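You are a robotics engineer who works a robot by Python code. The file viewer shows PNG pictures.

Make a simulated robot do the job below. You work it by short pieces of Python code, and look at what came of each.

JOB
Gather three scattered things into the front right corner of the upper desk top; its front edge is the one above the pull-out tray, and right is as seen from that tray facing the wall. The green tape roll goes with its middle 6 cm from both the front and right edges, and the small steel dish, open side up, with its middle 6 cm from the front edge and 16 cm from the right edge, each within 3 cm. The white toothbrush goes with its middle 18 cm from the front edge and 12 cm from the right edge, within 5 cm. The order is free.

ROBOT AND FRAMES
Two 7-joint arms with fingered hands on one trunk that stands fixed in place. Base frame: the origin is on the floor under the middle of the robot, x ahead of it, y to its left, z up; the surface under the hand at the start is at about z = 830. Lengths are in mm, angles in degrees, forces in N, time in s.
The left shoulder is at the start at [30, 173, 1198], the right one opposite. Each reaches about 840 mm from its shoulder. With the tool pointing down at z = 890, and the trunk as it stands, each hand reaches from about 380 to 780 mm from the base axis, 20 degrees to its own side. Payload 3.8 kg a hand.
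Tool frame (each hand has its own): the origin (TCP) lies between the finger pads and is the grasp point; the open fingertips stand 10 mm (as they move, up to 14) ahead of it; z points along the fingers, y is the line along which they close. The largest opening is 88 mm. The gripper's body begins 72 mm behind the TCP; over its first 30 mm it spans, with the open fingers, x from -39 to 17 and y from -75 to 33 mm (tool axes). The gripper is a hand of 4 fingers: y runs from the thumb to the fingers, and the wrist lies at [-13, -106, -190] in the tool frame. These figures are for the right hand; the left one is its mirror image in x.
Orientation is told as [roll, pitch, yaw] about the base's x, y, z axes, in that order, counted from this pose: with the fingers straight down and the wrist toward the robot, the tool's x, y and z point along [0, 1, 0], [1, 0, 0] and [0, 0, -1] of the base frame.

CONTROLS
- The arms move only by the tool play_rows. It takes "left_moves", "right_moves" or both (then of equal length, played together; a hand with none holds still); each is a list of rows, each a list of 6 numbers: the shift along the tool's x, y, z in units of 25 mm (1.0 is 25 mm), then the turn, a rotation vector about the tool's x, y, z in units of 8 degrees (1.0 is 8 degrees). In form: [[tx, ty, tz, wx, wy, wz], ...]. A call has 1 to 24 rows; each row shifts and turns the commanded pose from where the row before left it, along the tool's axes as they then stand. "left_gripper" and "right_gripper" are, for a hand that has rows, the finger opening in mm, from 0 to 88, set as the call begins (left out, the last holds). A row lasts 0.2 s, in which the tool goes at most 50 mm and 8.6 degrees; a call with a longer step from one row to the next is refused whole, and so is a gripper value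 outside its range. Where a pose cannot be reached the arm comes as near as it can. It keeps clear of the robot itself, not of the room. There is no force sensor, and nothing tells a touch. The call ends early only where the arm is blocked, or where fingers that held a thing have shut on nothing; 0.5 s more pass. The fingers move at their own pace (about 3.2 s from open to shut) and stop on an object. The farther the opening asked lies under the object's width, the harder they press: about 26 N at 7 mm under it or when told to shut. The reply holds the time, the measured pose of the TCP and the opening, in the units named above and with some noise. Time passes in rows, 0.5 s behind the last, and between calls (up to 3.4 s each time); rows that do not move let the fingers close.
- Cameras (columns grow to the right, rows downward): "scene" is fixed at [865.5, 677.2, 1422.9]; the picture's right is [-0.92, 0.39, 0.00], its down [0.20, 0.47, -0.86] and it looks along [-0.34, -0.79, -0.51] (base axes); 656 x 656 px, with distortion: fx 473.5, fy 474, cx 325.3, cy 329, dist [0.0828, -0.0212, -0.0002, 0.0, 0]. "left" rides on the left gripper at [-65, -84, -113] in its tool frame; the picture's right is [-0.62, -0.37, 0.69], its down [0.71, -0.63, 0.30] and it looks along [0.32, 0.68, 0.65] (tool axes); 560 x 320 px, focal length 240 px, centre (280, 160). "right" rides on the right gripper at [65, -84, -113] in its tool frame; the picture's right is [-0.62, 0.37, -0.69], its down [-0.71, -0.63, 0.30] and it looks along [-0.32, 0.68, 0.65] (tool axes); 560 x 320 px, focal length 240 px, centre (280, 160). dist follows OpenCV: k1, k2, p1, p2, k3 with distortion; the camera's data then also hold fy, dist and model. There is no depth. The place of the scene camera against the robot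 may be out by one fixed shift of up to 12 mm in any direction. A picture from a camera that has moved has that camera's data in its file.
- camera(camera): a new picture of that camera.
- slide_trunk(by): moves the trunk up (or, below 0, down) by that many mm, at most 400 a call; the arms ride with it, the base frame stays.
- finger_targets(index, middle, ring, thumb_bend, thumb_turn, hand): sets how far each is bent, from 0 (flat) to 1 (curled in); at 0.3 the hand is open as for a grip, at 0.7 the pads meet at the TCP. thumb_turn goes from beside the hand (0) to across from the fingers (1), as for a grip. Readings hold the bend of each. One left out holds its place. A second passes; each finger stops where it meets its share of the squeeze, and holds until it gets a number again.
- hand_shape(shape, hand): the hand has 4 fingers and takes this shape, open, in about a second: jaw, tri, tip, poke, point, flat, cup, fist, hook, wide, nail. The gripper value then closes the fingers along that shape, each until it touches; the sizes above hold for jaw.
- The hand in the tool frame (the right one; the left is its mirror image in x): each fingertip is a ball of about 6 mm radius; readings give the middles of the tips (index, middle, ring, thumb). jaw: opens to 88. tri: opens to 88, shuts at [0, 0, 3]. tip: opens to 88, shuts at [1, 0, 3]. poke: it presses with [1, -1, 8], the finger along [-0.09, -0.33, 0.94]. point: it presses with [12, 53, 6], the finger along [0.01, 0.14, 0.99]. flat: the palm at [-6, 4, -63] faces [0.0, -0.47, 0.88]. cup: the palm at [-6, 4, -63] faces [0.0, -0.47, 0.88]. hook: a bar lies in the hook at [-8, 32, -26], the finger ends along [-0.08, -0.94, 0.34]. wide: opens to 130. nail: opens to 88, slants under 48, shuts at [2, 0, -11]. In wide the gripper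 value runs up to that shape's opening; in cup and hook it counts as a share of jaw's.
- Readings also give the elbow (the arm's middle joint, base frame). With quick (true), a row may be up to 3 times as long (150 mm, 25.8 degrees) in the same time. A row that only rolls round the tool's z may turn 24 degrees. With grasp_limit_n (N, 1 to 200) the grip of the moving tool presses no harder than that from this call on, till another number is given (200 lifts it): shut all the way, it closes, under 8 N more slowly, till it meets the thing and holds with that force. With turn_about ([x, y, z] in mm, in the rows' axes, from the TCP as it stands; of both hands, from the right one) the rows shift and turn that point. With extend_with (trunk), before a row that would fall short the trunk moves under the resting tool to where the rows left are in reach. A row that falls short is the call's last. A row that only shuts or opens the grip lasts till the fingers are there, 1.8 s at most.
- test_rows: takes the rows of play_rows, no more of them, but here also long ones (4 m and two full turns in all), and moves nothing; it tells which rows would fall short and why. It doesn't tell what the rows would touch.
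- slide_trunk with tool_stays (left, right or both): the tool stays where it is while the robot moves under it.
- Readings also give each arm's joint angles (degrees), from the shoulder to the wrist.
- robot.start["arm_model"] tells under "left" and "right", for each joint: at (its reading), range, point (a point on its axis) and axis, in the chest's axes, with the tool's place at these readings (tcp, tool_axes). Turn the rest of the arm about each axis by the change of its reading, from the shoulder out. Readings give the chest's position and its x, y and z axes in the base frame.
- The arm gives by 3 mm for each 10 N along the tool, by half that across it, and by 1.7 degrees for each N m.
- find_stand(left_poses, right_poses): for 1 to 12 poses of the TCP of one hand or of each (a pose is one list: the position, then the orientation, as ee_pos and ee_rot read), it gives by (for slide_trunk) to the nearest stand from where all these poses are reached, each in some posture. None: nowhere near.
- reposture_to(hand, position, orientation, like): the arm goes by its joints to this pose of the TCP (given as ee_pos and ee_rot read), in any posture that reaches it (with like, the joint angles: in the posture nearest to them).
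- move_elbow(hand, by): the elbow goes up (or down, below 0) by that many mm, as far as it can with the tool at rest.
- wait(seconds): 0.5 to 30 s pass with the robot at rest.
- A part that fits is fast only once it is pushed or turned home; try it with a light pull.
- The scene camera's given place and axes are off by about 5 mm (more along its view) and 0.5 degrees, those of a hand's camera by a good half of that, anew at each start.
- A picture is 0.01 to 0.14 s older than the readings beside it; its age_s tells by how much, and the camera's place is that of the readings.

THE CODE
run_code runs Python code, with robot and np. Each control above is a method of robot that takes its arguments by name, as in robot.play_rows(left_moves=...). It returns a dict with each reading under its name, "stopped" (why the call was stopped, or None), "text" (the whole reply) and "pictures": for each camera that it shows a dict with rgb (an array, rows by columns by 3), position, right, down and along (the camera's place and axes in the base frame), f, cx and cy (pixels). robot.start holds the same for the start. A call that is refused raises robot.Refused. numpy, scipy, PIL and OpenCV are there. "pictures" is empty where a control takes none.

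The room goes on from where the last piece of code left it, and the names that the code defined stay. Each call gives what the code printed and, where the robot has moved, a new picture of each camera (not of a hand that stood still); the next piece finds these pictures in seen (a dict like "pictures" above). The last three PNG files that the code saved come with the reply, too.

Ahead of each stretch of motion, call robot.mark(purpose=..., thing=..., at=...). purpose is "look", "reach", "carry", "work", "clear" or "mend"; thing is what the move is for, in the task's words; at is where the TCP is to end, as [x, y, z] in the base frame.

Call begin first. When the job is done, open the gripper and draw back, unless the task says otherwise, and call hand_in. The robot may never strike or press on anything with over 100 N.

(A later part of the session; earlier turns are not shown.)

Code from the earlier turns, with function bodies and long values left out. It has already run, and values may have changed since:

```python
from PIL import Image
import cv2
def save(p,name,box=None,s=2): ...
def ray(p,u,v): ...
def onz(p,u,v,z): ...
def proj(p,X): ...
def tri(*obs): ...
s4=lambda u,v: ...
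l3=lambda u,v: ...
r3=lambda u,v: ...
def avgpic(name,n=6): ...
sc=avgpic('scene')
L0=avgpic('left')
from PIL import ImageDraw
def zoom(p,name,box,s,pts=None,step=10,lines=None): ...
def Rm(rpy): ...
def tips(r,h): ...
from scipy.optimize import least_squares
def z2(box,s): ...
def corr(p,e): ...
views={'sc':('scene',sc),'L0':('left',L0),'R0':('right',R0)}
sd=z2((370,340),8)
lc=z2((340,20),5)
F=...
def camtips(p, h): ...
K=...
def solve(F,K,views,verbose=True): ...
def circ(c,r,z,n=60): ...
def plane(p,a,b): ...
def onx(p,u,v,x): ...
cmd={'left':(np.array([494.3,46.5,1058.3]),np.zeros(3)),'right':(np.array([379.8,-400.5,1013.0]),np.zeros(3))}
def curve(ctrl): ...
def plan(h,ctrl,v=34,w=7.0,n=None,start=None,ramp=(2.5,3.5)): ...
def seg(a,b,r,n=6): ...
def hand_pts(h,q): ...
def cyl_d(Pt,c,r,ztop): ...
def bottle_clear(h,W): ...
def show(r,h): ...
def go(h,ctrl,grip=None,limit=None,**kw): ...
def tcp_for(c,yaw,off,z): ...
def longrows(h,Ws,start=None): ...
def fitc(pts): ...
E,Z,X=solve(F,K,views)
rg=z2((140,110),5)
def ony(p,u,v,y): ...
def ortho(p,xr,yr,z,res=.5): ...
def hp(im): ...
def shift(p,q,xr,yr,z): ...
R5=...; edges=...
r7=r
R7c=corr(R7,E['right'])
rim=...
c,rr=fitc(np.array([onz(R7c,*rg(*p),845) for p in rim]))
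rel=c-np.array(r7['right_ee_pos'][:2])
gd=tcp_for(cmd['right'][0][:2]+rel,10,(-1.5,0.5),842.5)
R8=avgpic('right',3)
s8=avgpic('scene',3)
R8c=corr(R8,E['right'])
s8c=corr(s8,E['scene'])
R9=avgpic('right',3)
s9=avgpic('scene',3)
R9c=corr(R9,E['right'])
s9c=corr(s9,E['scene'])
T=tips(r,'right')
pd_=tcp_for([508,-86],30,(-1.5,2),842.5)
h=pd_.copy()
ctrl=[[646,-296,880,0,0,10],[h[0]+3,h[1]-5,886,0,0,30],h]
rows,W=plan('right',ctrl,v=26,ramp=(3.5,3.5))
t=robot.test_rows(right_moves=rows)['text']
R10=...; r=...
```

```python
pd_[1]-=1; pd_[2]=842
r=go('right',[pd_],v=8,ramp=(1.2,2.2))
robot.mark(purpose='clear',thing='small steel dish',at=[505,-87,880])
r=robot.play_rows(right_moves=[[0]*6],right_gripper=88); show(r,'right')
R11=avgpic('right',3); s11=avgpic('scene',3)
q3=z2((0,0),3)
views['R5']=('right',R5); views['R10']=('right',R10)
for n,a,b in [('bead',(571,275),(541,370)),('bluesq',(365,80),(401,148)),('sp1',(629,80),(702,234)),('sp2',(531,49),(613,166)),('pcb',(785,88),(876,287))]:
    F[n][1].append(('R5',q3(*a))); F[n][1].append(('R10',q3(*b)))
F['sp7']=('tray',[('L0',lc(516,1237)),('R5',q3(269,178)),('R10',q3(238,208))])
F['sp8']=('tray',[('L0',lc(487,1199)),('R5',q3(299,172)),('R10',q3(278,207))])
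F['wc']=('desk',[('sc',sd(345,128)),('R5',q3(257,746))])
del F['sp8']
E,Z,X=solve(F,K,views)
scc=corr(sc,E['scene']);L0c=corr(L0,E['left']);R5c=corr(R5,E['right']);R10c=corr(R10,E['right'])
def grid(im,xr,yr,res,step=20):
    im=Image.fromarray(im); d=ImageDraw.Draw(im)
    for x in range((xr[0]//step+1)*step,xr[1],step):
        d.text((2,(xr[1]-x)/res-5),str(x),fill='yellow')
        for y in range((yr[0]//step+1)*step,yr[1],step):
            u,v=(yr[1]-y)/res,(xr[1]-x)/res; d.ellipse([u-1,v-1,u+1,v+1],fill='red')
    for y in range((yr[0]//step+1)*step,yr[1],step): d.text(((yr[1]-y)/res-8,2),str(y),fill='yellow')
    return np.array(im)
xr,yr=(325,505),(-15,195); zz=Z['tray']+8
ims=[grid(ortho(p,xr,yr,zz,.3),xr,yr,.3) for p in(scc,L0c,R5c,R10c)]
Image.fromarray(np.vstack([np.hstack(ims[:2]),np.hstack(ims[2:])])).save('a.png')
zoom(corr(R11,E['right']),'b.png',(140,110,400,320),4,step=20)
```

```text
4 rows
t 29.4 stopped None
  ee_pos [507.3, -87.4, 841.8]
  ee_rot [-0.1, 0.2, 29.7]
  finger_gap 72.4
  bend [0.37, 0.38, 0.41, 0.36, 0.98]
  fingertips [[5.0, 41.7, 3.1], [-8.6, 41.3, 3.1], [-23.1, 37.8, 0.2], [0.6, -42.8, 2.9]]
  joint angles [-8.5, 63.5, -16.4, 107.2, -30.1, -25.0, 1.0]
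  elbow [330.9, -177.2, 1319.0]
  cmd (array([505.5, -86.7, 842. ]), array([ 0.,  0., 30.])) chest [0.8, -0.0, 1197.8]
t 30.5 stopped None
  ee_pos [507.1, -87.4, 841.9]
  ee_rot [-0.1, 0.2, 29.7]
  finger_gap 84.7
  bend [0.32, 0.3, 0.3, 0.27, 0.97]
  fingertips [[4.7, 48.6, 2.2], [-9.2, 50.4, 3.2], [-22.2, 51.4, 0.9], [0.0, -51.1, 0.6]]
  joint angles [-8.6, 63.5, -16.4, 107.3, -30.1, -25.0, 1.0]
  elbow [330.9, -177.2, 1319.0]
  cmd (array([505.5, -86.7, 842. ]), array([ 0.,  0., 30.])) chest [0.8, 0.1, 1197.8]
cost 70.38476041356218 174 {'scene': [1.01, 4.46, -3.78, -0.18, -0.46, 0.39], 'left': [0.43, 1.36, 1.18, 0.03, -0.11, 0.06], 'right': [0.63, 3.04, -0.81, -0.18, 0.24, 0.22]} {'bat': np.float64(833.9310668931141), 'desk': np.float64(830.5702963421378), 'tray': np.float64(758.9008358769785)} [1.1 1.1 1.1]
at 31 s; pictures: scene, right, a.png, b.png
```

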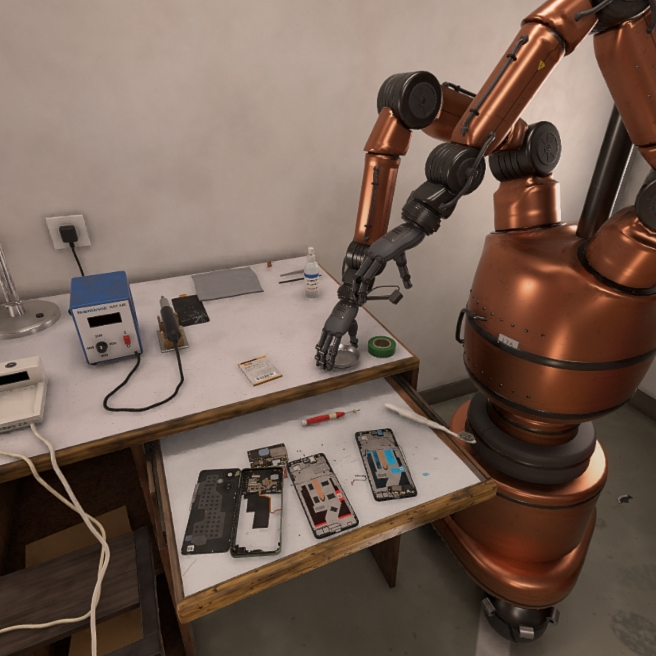

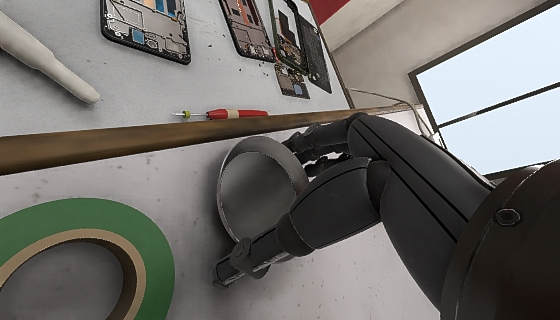

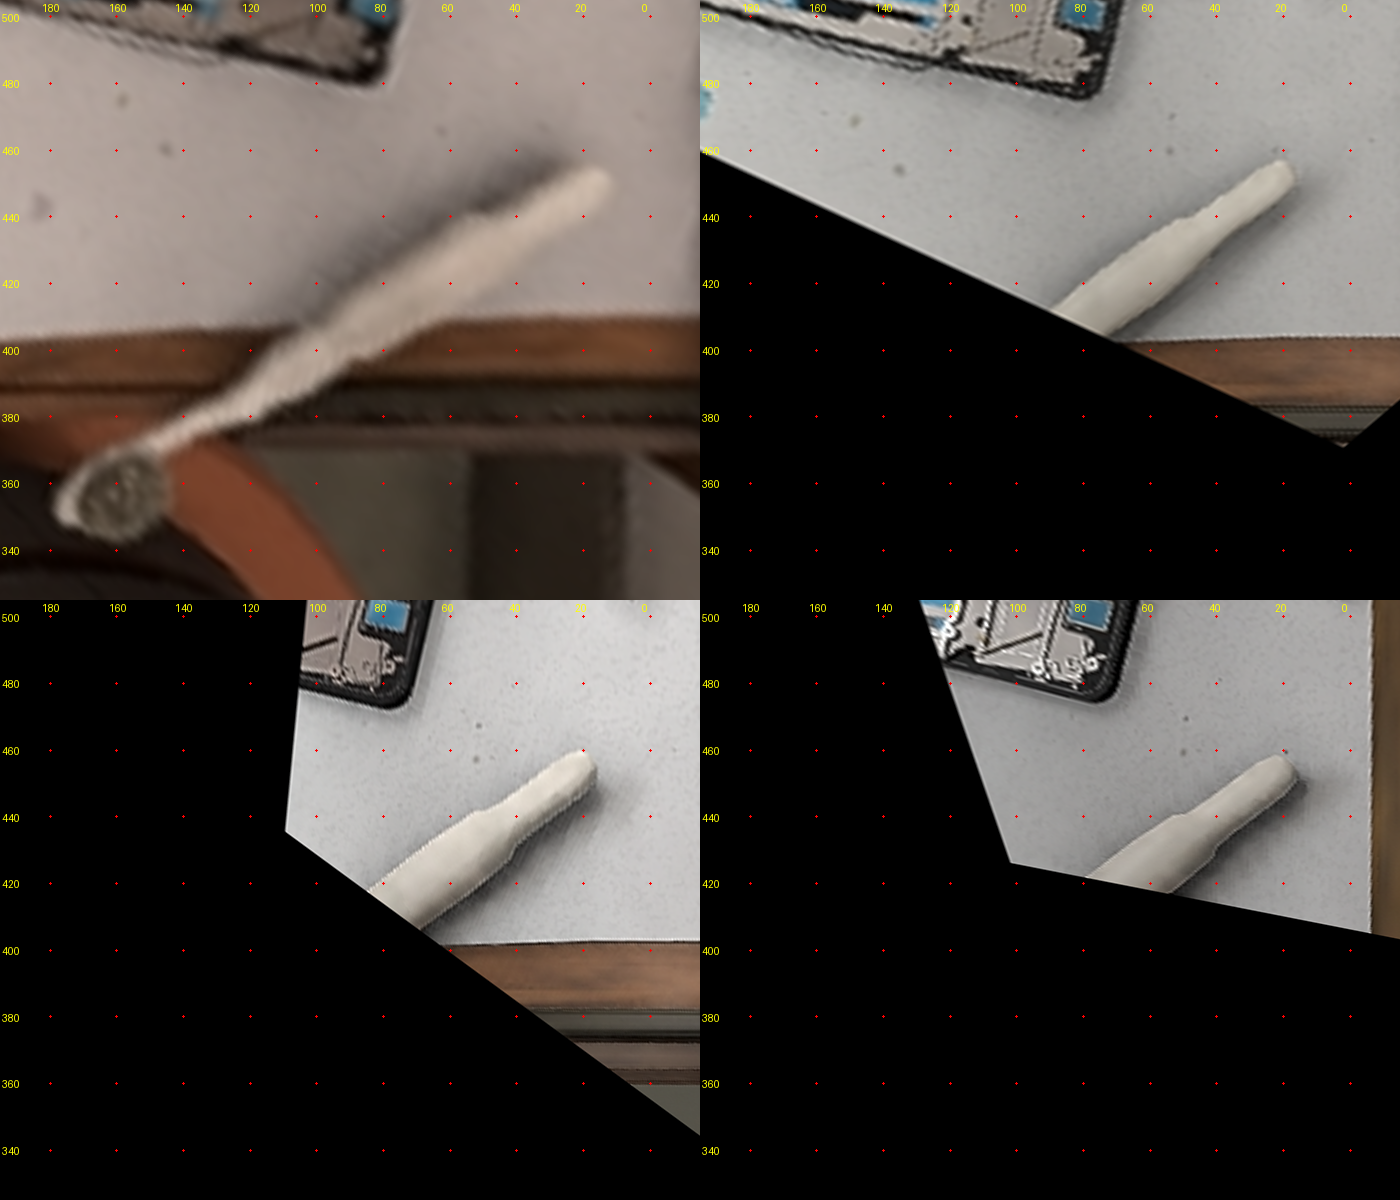

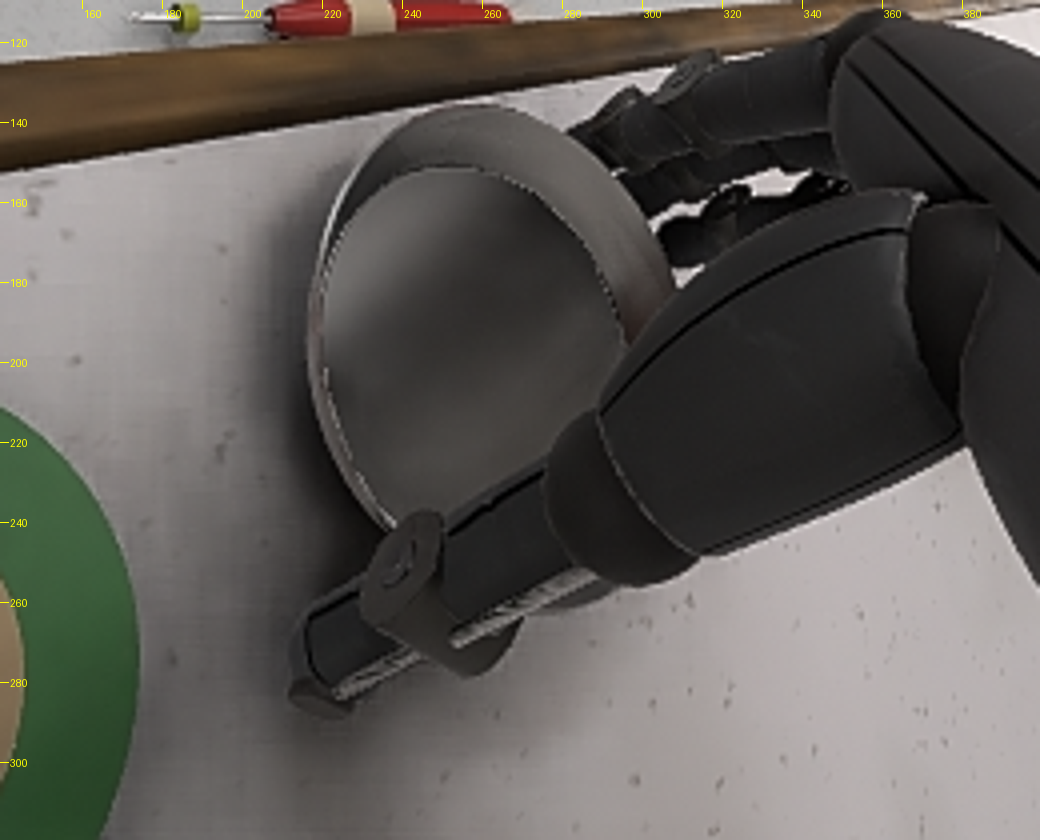

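```python
p=cmd['right'][0]
ctrl=[[p[0],p[1],880,0,0,30],[p[0],p[1]-3,930,0,0,30],[470,-220,1060,0,0,15],[400,-390,1065,0,0,0]]
rows,W=plan('right',ctrl,v=40,ramp=(4,3.5)); print(W,bottle_clear('right',W))
t=robot.test_rows(right_moves=rows)['text']; print(t)
gb=np.array([417.5,71,772,0,0,33.]); h=gb.copy(); h[2]=808
ctrlL=[[h[0]+4,h[1]+3,920,0,0,33],h]
rowsL,WL=plan('left',ctrlL,v=34); tl=robot.test_rows(left_moves=rowsL)['text']; print(WL,tl)
if t.startswith('every') and tl.startswith('every') and bottle_clear('right',W).min()>40:
    robot.mark(purpose='clear',thing='small steel dish',at=[400,-390,1065])
    r=go('right',ctrl,v=40,ramp=(4,3.5))
    L1=avgpic('left',3); s12=avgpic('scene',3); print(r['left_ee_pos'],r['left_ee_rot'])
    if r['stopped'] is None:
        robot.mark(purpose='reach',thing='white toothbrush',at=gb[:3].round().tolist())
        r=go('left',ctrlL,v=34,grip=42); rL2=r
        L2=avgpic('left',4); s13=avgpic('scene',4)
        L2c=corr(L2,E['left']); T=tips(r,'left'); Td=T.copy(); Td[:,2]=767
        axis=[np.linspace([453,18,767],[350,177,767],10)]
        zoom(L2c,'a.png',(200,80,480,320),5,pts=np.r_[T,Td],lines=axis,step=20)
        zoom(corr(s13,E['scene']),'b.png',(310,290,510,470),6,pts=T,lines=axis+[circ((508,-86),40,846)])
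```

```text
[[ 505.5  -86.7  846.9    0.     0.    30. ]
 [ 505.5  -86.8  861.7    0.     0.    30. ]
 [ 505.5  -87.3  886.3    0.     0.    30. ]
 [ 504.4  -92.8  919.8    0.     0.    29.5]
 [ 498.6 -114.9  951.8    0.     0.    27.1]
 [ 491.6 -140.7  980.6    0.     0.    24.1]
 [ 483.8 -168.6 1007.1    0.     0.    21. ]
 [ 473.3 -200.7 1027.3    0.     0.    17.6]
 [ 461.  -235.2 1041.5    0.     0.    14.2]
 [ 447.6 -270.8 1051.4    0.     0.    10.8]
 [ 433.6 -306.9 1058.1    0.     0.     7.5]
 [ 419.1 -343.2 1062.3    0.     0.     4.2]
 [ 408.5 -369.2 1064.1    0.     0.     1.8]
 [ 402.1 -384.8 1064.8    0.     0.     0.5]
 [ 400.  -390.  1065.     0.     0.     0. ]] [203. 208. 215. 221. 217. 214. 201. 178. 157. 136. 109.  90.  85.  86.
  86.]
every row is in reach
right fingertips at the last pose, as now bent (base frame): [[449.0, -385.0, 1063.0], [450.0, -399.0, 1062.0], [451.0, -413.0, 1064.0], [349.0, -390.0, 1064.0]]
[[ 491.3   47.6 1052.6    0.     0.     1.4]
 [ 482.6   50.9 1035.2    0.     0.     5.3]
 [ 468.8   56.  1005.9    0.     0.    11.5]
 [ 456.1   60.5  975.9    0.     0.    17.1]
 [ 444.8   64.4  945.3    0.     0.    22.1]
 [ 435.    67.5  914.1    0.     0.    26.3]
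 [ 427.1   69.8  882.3    0.     0.    29.6]
 [ 421.3   71.1  850.     0.     0.    31.9]
 [ 418.6   71.3  826.7    0.     0.    32.8]
 [ 417.7   71.1  812.7    0.     0.    33. ]
 [ 417.5   71.   808.     0.     0.    33. ]] every row is in reach
left fingertips at the last pose, as now bent (base frame): [[461.0, 94.0, 806.0], [455.0, 106.0, 805.0], [447.0, 118.0, 808.0], [376.0, 44.0, 807.0]]
15 rows
t 33.8 stopped None
  ee_pos [400.6, -390.3, 1065.9]
  ee_rot [-0.3, -0.2, 0.0]
  finger_gap 80.7
  bend [0.31, 0.3, 0.3, 0.28, 0.97]
  fingertips [[5.6, 50.4, 2.5], [-9.2, 50.4, 3.2], [-23.0, 49.4, 1.2], [0.1, -50.7, 0.5]]
  joint angles [80.5, 13.8, 49.1, 124.0, -26.6, 6.3, -17.5]
  elbow [72.1, -368.7, 1452.1]
  cmd (array([ 400., -390., 1065.]), array([0., 0., 0.])) chest [0.6, 0.1, 1197.4]
[493.2, 46.0, 1058.9] [0.0, -0.1, 0.1]
11 rows
t 36.7 stopped None
  ee_pos [417.5, 70.1, 805.6]
  ee_rot [0.1, 0.1, 33.0]
  finger_gap 40.6
  bend [0.51, 0.51, 0.51, 0.53, 1.0]
  fingertips [[-5.2, 27.0, 3.9], [8.3, 26.7, 3.4], [23.1, 27.6, 0.2], [-0.8, -27.0, 0.9]]
  joint angles [-50.4, 84.8, -34.4, 117.1, 45.9, -22.4, 29.5]
  elbow [251.4, -50.0, 1279.0]
  cmd (array([417.5,  71. , 808. ]), array([ 0.,  0., 33.])) chest [0.7, -0.1, 1197.4]
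at 37 s; pictures: scene, right, left, a.png, b.png
```

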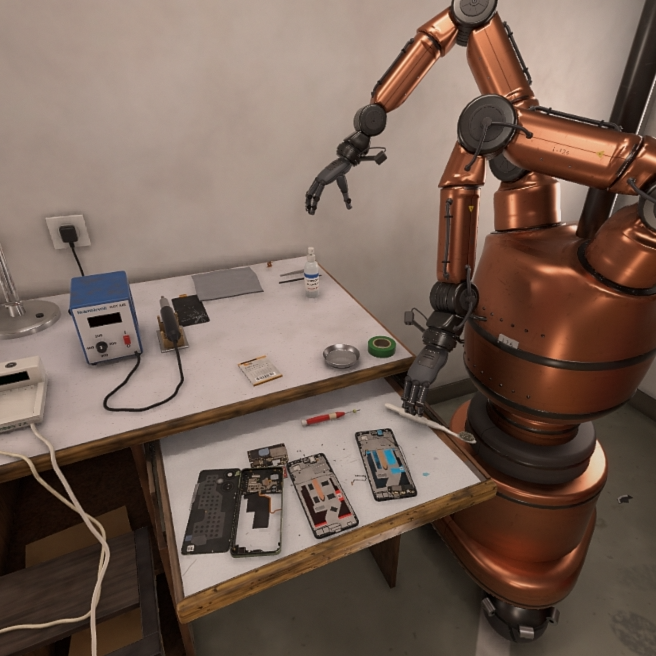

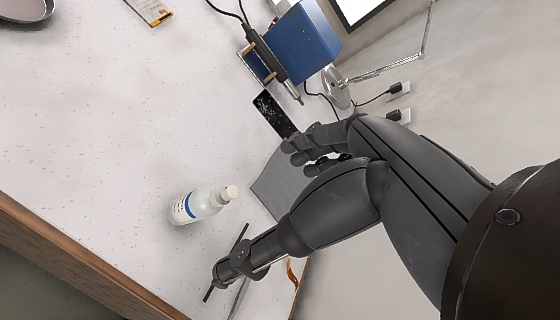

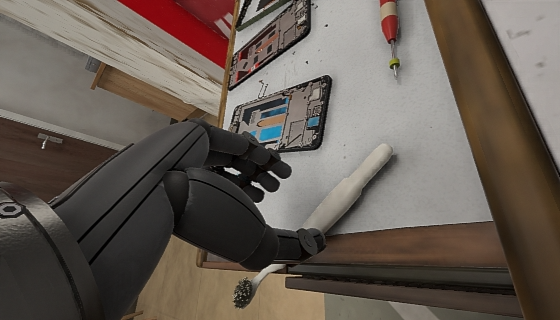

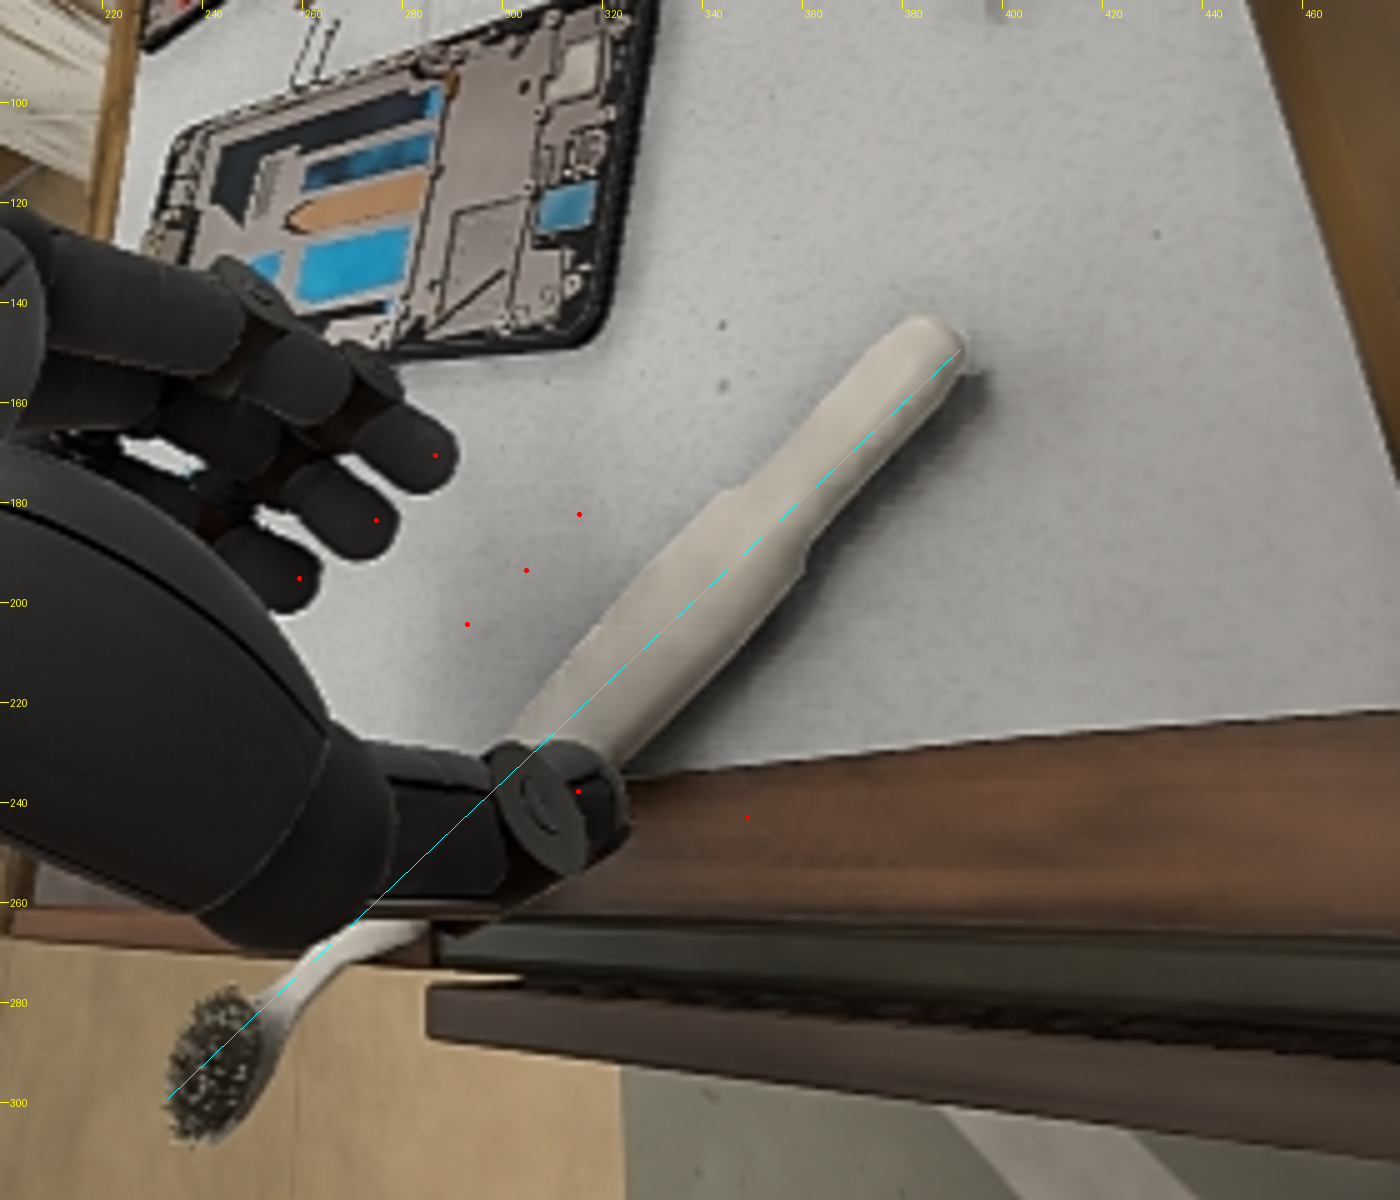

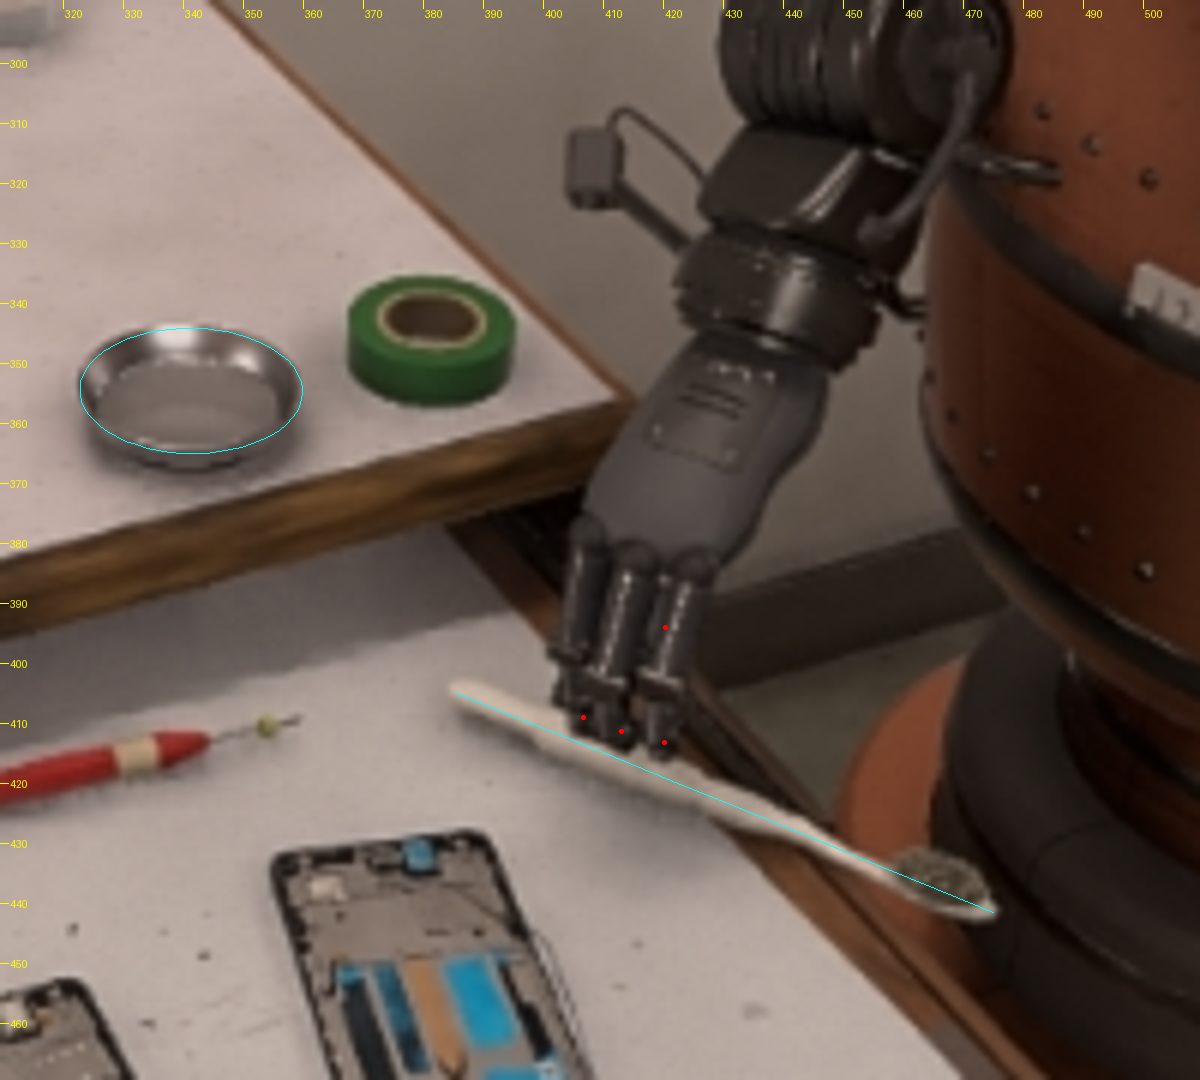

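```python
lg=z2((200,80),5)
views['L2']=('left',L2)
F['bluesq'][1].append(('L2',lg(567,207))); F['sp7'][1].append(('L2',lg(723,386))); F['bead'][1].append(('L2',(394,63)))
F['sp8']=('tray',[('L0',lc(487,1199)),('L2',lg(722,325)),('R5',q3(303,177)),('R10',q3(305,228))])
def solve2(F,K,views):
    names=list(F); planes=sorted({F[n][0] for n in names if F[n][0]}); vs=[v for v in views if v!='sc']
    X0=[tri(*[(views[v][1],*uv) for v,uv in F[n][1]])[0] for n in names]
    z0=[np.mean([X0[i][2] for i,n in enumerate(names) if F[n][0]==pl]) for pl in planes]
    cams=['scene','left','right']; n0=18+6*len(vs)
    sig={'scene':np.array([6,6,8,.35,.35,.35]),'left':np.array([2,2,2.5,.2,.2,.2]),'right':np.array([2,2,2.5,.2,.2,.2])}
    def unpack(x):
        E={c:x[6*i:6*i+6] for i,c in enumerate(cams)}; D={v:x[18+6*i:24+6*i] for i,v in enumerate(vs)}
        V={v:corr(p,E[c]+D.get(v,0)) for v,(c,p) in views.items()}
        return E,D,V,dict(zip(planes,x[n0:n0+len(planes)])),x[n0+len(planes):].reshape(-1,3)
    def res(x):
        E,D,V,Z,X=unpack(x); r=[E[c]/sig[c] for c in cams]+[D[v]/[.9,.9,.9,.1,.1,.1] for v in vs]
        for n,Xi in zip(names,X):
            for v,uv in F[n][1]: r.append((proj(V[v],Xi)[0]-uv)/.5)
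            if F[n][0]: r.append([(Xi[2]-Z[F[n][0]])/.4])
        for v,Xi,uv,s in K: r.append((proj(corr(views[v][1],E[views[v][0]]),Xi)[0]-uv)/s)
        r.append([(Z['bat']-Z['desk']-4.5)/1.5]); return np.concatenate(r)
    o=least_squares(res,np.r_[np.zeros(n0),z0,np.ravel(X0)],loss='soft_l1',f_scale=2,max_nfev=40)
    E,D,V,Z,X=unpack(o.x); print(o.cost,Z,{c:np.round(e,2).tolist() for c,e in E.items()})
    for n,Xi in zip(names,X):
        e=[(v,np.round(proj(V[v],Xi)[0]-uv,1)) for v,uv in F[n][1] if np.linalg.norm(proj(V[v],Xi)[0]-uv)>1.3]
        if e: print('bad',n,e)
    return E,V,Z,dict(zip(names,X))
F['sp8']=('tray',F['sp8'][1][:2]); F['sp7']=('tray',[o for o in F['sp7'][1] if o[0][0]=='L'])
E2,V,Z2,X2=solve2(F,K,views)
print('L2 pose fix',V['L2']['position']-corr(L2,E2['left'])['position'])
def inter(p,uv,pl):
    o,d=ray(p,*uv); return o+d*((pl[0]-o)@pl[1])/(d@pl[1])
pl=plane(V['L2'],lg(640,778),lg(1000,737)); print('white edge',inter(V['sc'],sd(330,540),pl),inter(V['sc'],sd(250,450),pl))
pl=plane(V['L2'],lg(520,914),lg(1300,929)); print('wood outer',inter(V['sc'],sd(400,530),pl),inter(V['sc'],sd(300,425),pl))
# silhouette tangents in the cross-section at the grasp
ax=np.array([-.545,.838,0]); ay=np.array([.838,.545,0]); C=np.array([421,66,767.])
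img=Image.new('RGB',(800,800),'white'); d=ImageDraw.Draw(img); f=lambda y,z:(400+y*20,400-(z-767)*20)
strips=[]
for v,col in zip(['sc','L0','L2','R5','R10'],['red','green','blue','orange','purple']):
    p=V[v]; w=C-p['position']; w2=np.array([w@ay,w[2]]); w2/=np.linalg.norm(w2); n2=np.array([-w2[1],w2[0]]); n3=n2[0]*ay+np.array([0,0,n2[1]])
    ts=np.arange(-16,16,.125); ss=np.arange(-65,60,.125); SS,TT=np.meshgrid(ss,ts)
    uv=proj(p,C+SS.reshape(-1,1)*ax+TT.reshape(-1,1)*n3).astype(np.float32)
    im=Image.fromarray(cv2.remap(p['rgb'],uv[:,0].reshape(SS.shape),uv[:,1].reshape(SS.shape),cv2.INTER_CUBIC)); dd=ImageDraw.Draw(im)
    for t in range(-15,16,5): dd.line([(515,(t+16)*8),(525,(t+16)*8)],fill='red'); dd.text((528,(t+16)*8-5),str(t),fill='red')
    dd.text((2,2),v+' n(y,z)=%.2f,%.2f'%tuple(n2),fill='red'); strips.append(np.array(im)); print(v,np.round(n2,2).tolist())
Image.fromarray(np.vstack(strips)).save('a.png')
```

```text
33.58634300253172 {'bat': np.float64(835.1232535966959), 'desk': np.float64(831.2924190156043), 'tray': np.float64(760.7116515568894)} {'scene': [2.5, 4.62, -0.41, -0.14, -0.5, 0.25], 'left': [0.68, 1.13, 1.15, -0.12, -0.05, -0.02], 'right': [1.27, 2.91, -2.08, -0.12, 0.08, 0.19]}
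bad sp2 [('R5', array([ 0. , -5.2]))]
L2 pose fix [-0.4 -0.  -0.3]
white edge [402.7  37.6 762.1] [404.   -0.7 763.9]
wood outer [382.4  39.8 760.4] [382.8  -9.3 759.4]
sc [0.68, -0.73]
L0 [0.99, 0.13]
L2 [0.87, 0.49]
R5 [0.87, 0.49]
R10 [0.91, 0.42]
at 37 s; pictures: a.png
```

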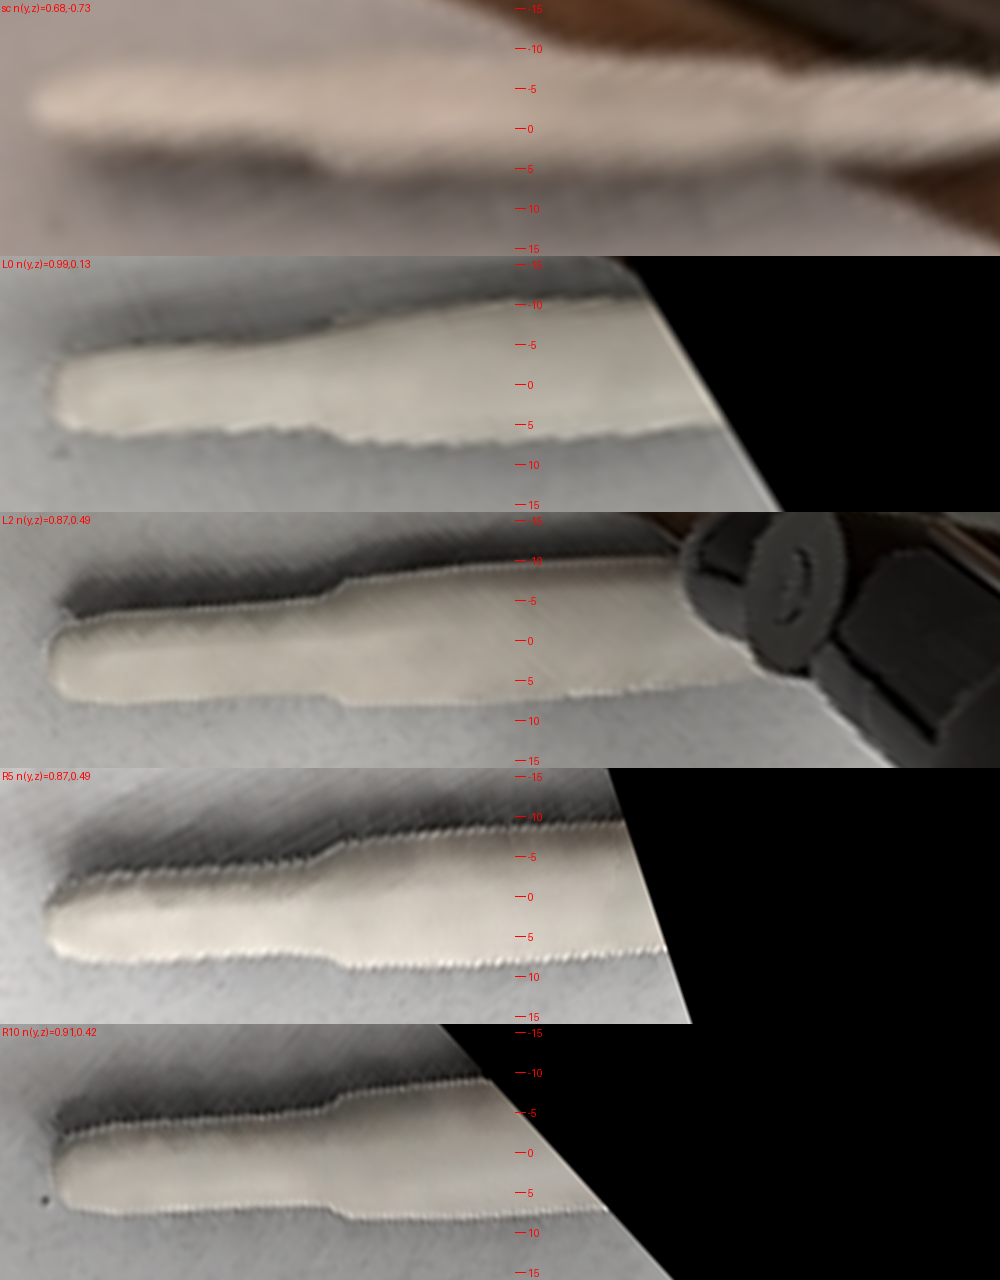

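```python
gb=np.array([415.8,71.5,772,0,0,35.])
robot.mark(purpose='reach',thing='white toothbrush',at=gb[:3].round().tolist())
r=go('left',[gb],v=13,ramp=(1.2,2.4))
L3=avgpic('left',3); s14=avgpic('scene',3)
T=tips(r,'left'); print(T)
zoom(corr(L3,E2['left']),'a.png',(200,80,480,320),5,pts=T,lines=axis,step=20)
zoom(corr(s14,E2['scene']),'b.png',(350,310,500,460),7,pts=T)
```

```text
5 rows
t 38.5 stopped None
  ee_pos [416.2, 70.3, 772.2]
  ee_rot [0.2, 0.1, 34.9]
  finger_gap 40.6
  bend [0.51, 0.51, 0.51, 0.53, 1.0]
  fingertips [[-5.2, 27.0, 3.9], [8.3, 26.7, 3.4], [23.1, 27.6, 0.2], [-0.8, -27.0, 0.9]]
  joint angles [-48.9, 90.9, -33.5, 112.0, 49.3, -22.2, 30.3]
  elbow [254.5, -54.6, 1242.9]
  cmd (array([415.8,  71.5, 772. ]), array([ 0.,  0., 35.])) chest [0.7, -0.1, 1197.4]
[[441.3  81.5 768.2]
 [433.3  92.4 768.8]
 [425.6 105.  772. ]
 [394.5  54.2 771.3]]
at 39 s; pictures: scene, left, a.png, b.png
```

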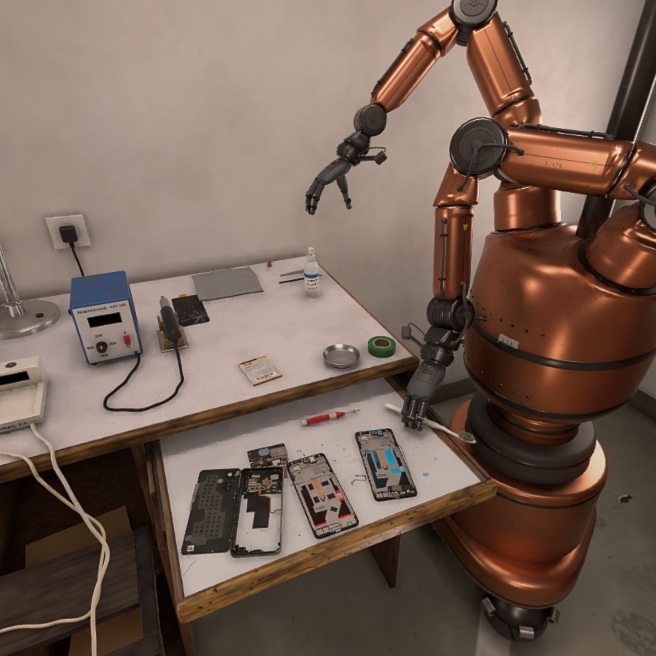

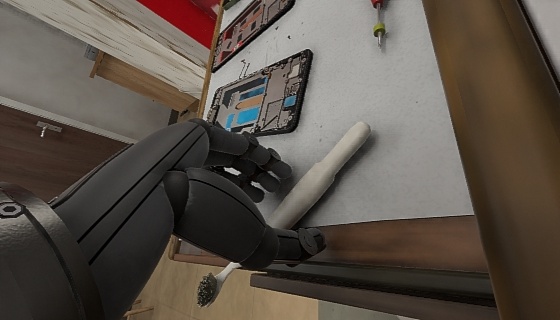

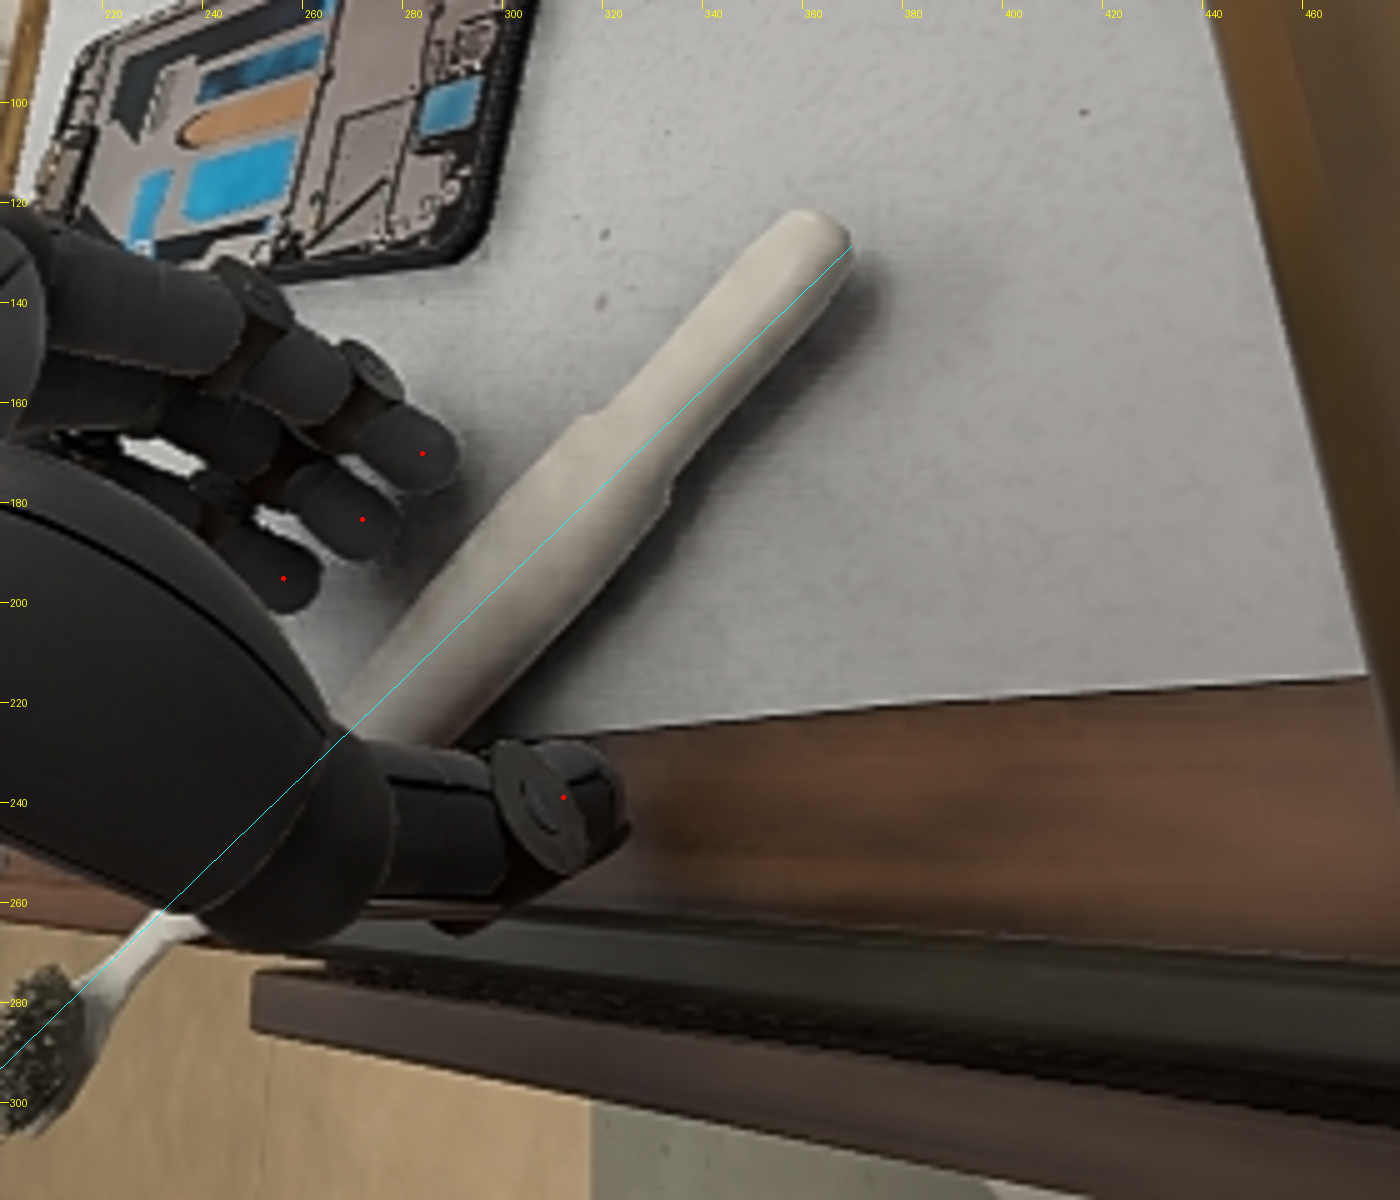

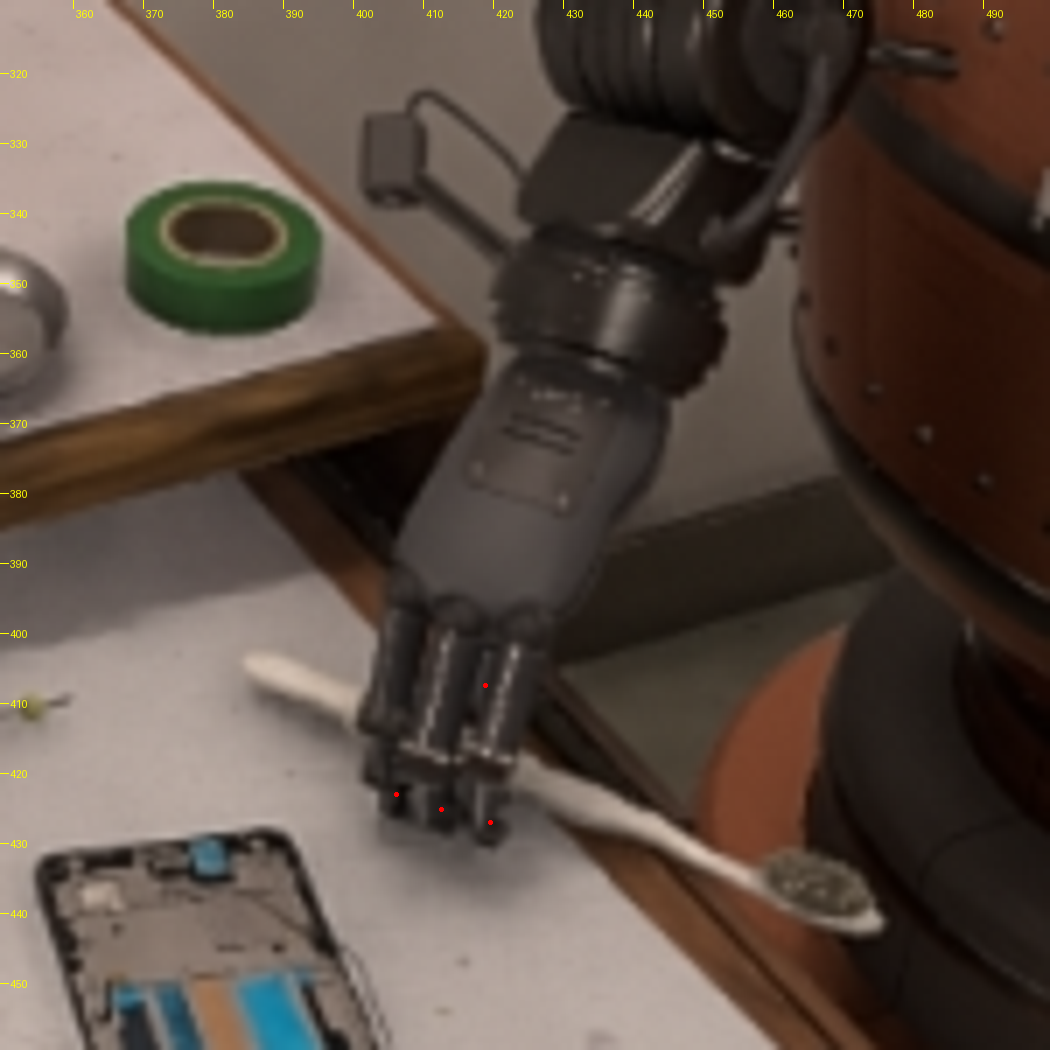

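```python
L3c=corr(L3,E2['left'])
obs=[(onz(V['L2'],*lg(722,325),760.7),lg(604,234)),(onz(V['L2'],*lg(723,386),760.7),lg(601,302)),(onz(V['L2'],*lg(1156,234),760.7),lg(1083,112)),(onz(V['L2'],*lg(567,207),X2['bluesq'][2]),lg(448,107))]
def rs(t):
    q=dict(L3c); q['position']=L3c['position']+t; return np.concatenate([proj(q,a)[0]-b for a,b in obs])
o=least_squares(rs,np.zeros(3)); zact=772.2+o.x[2]; print(o.x,o.fun,zact)
dz=float(np.clip(zact-770.3,0,1.5))
rows=[[0,0,dz/25,0,0,0]]+[[0]*6]*4
r=robot.play_rows(left_moves=rows,left_gripper=8,grasp_limit_n=10); cmd['left'][0][2]-=dz; show(r,'left')
L4=avgpic('left',3); s15=avgpic('scene',3)
T=tips(r,'left'); print(T)
zoom(corr(L4,E2['left']),'a.png',(180,80,460,320),5,pts=T,lines=axis,step=20)
zoom(corr(s15,E2['scene']),'b.png',(350,310,500,460),7,pts=T)
```

```text
[-0.6 -1.   0.6] [-0.1  0.  -0.2  0.2  0.  -0.   0.3 -0.2] 772.8218671798988
t 42.3 stopped None
  ee_pos [415.2, 70.8, 771.3]
  ee_rot [0.2, 0.0, 34.9]
  finger_gap 14.3
  bend [0.65, 0.66, 0.68, 0.63, 1.0]
  fingertips [[-4.7, 11.7, 2.8], [8.6, 11.4, 2.8], [24.0, 7.6, 0.9], [-1.2, -11.6, 2.2]]
  joint angles [-48.9, 90.9, -33.4, 112.1, 49.2, -22.3, 30.3]
  elbow [254.5, -54.6, 1242.9]
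  cmd (array([415.8,  71.5, 770.5]), array([ 0.,  0., 35.])) chest [0.7, -0.1, 1197.4]
[[427.5  73.6 768.5]
 [419.6  84.4 768.5]
 [407.7  94.8 770.5]
 [406.4  63.2 769.1]]
at 43 s; pictures: scene, left, a.png, b.png
```

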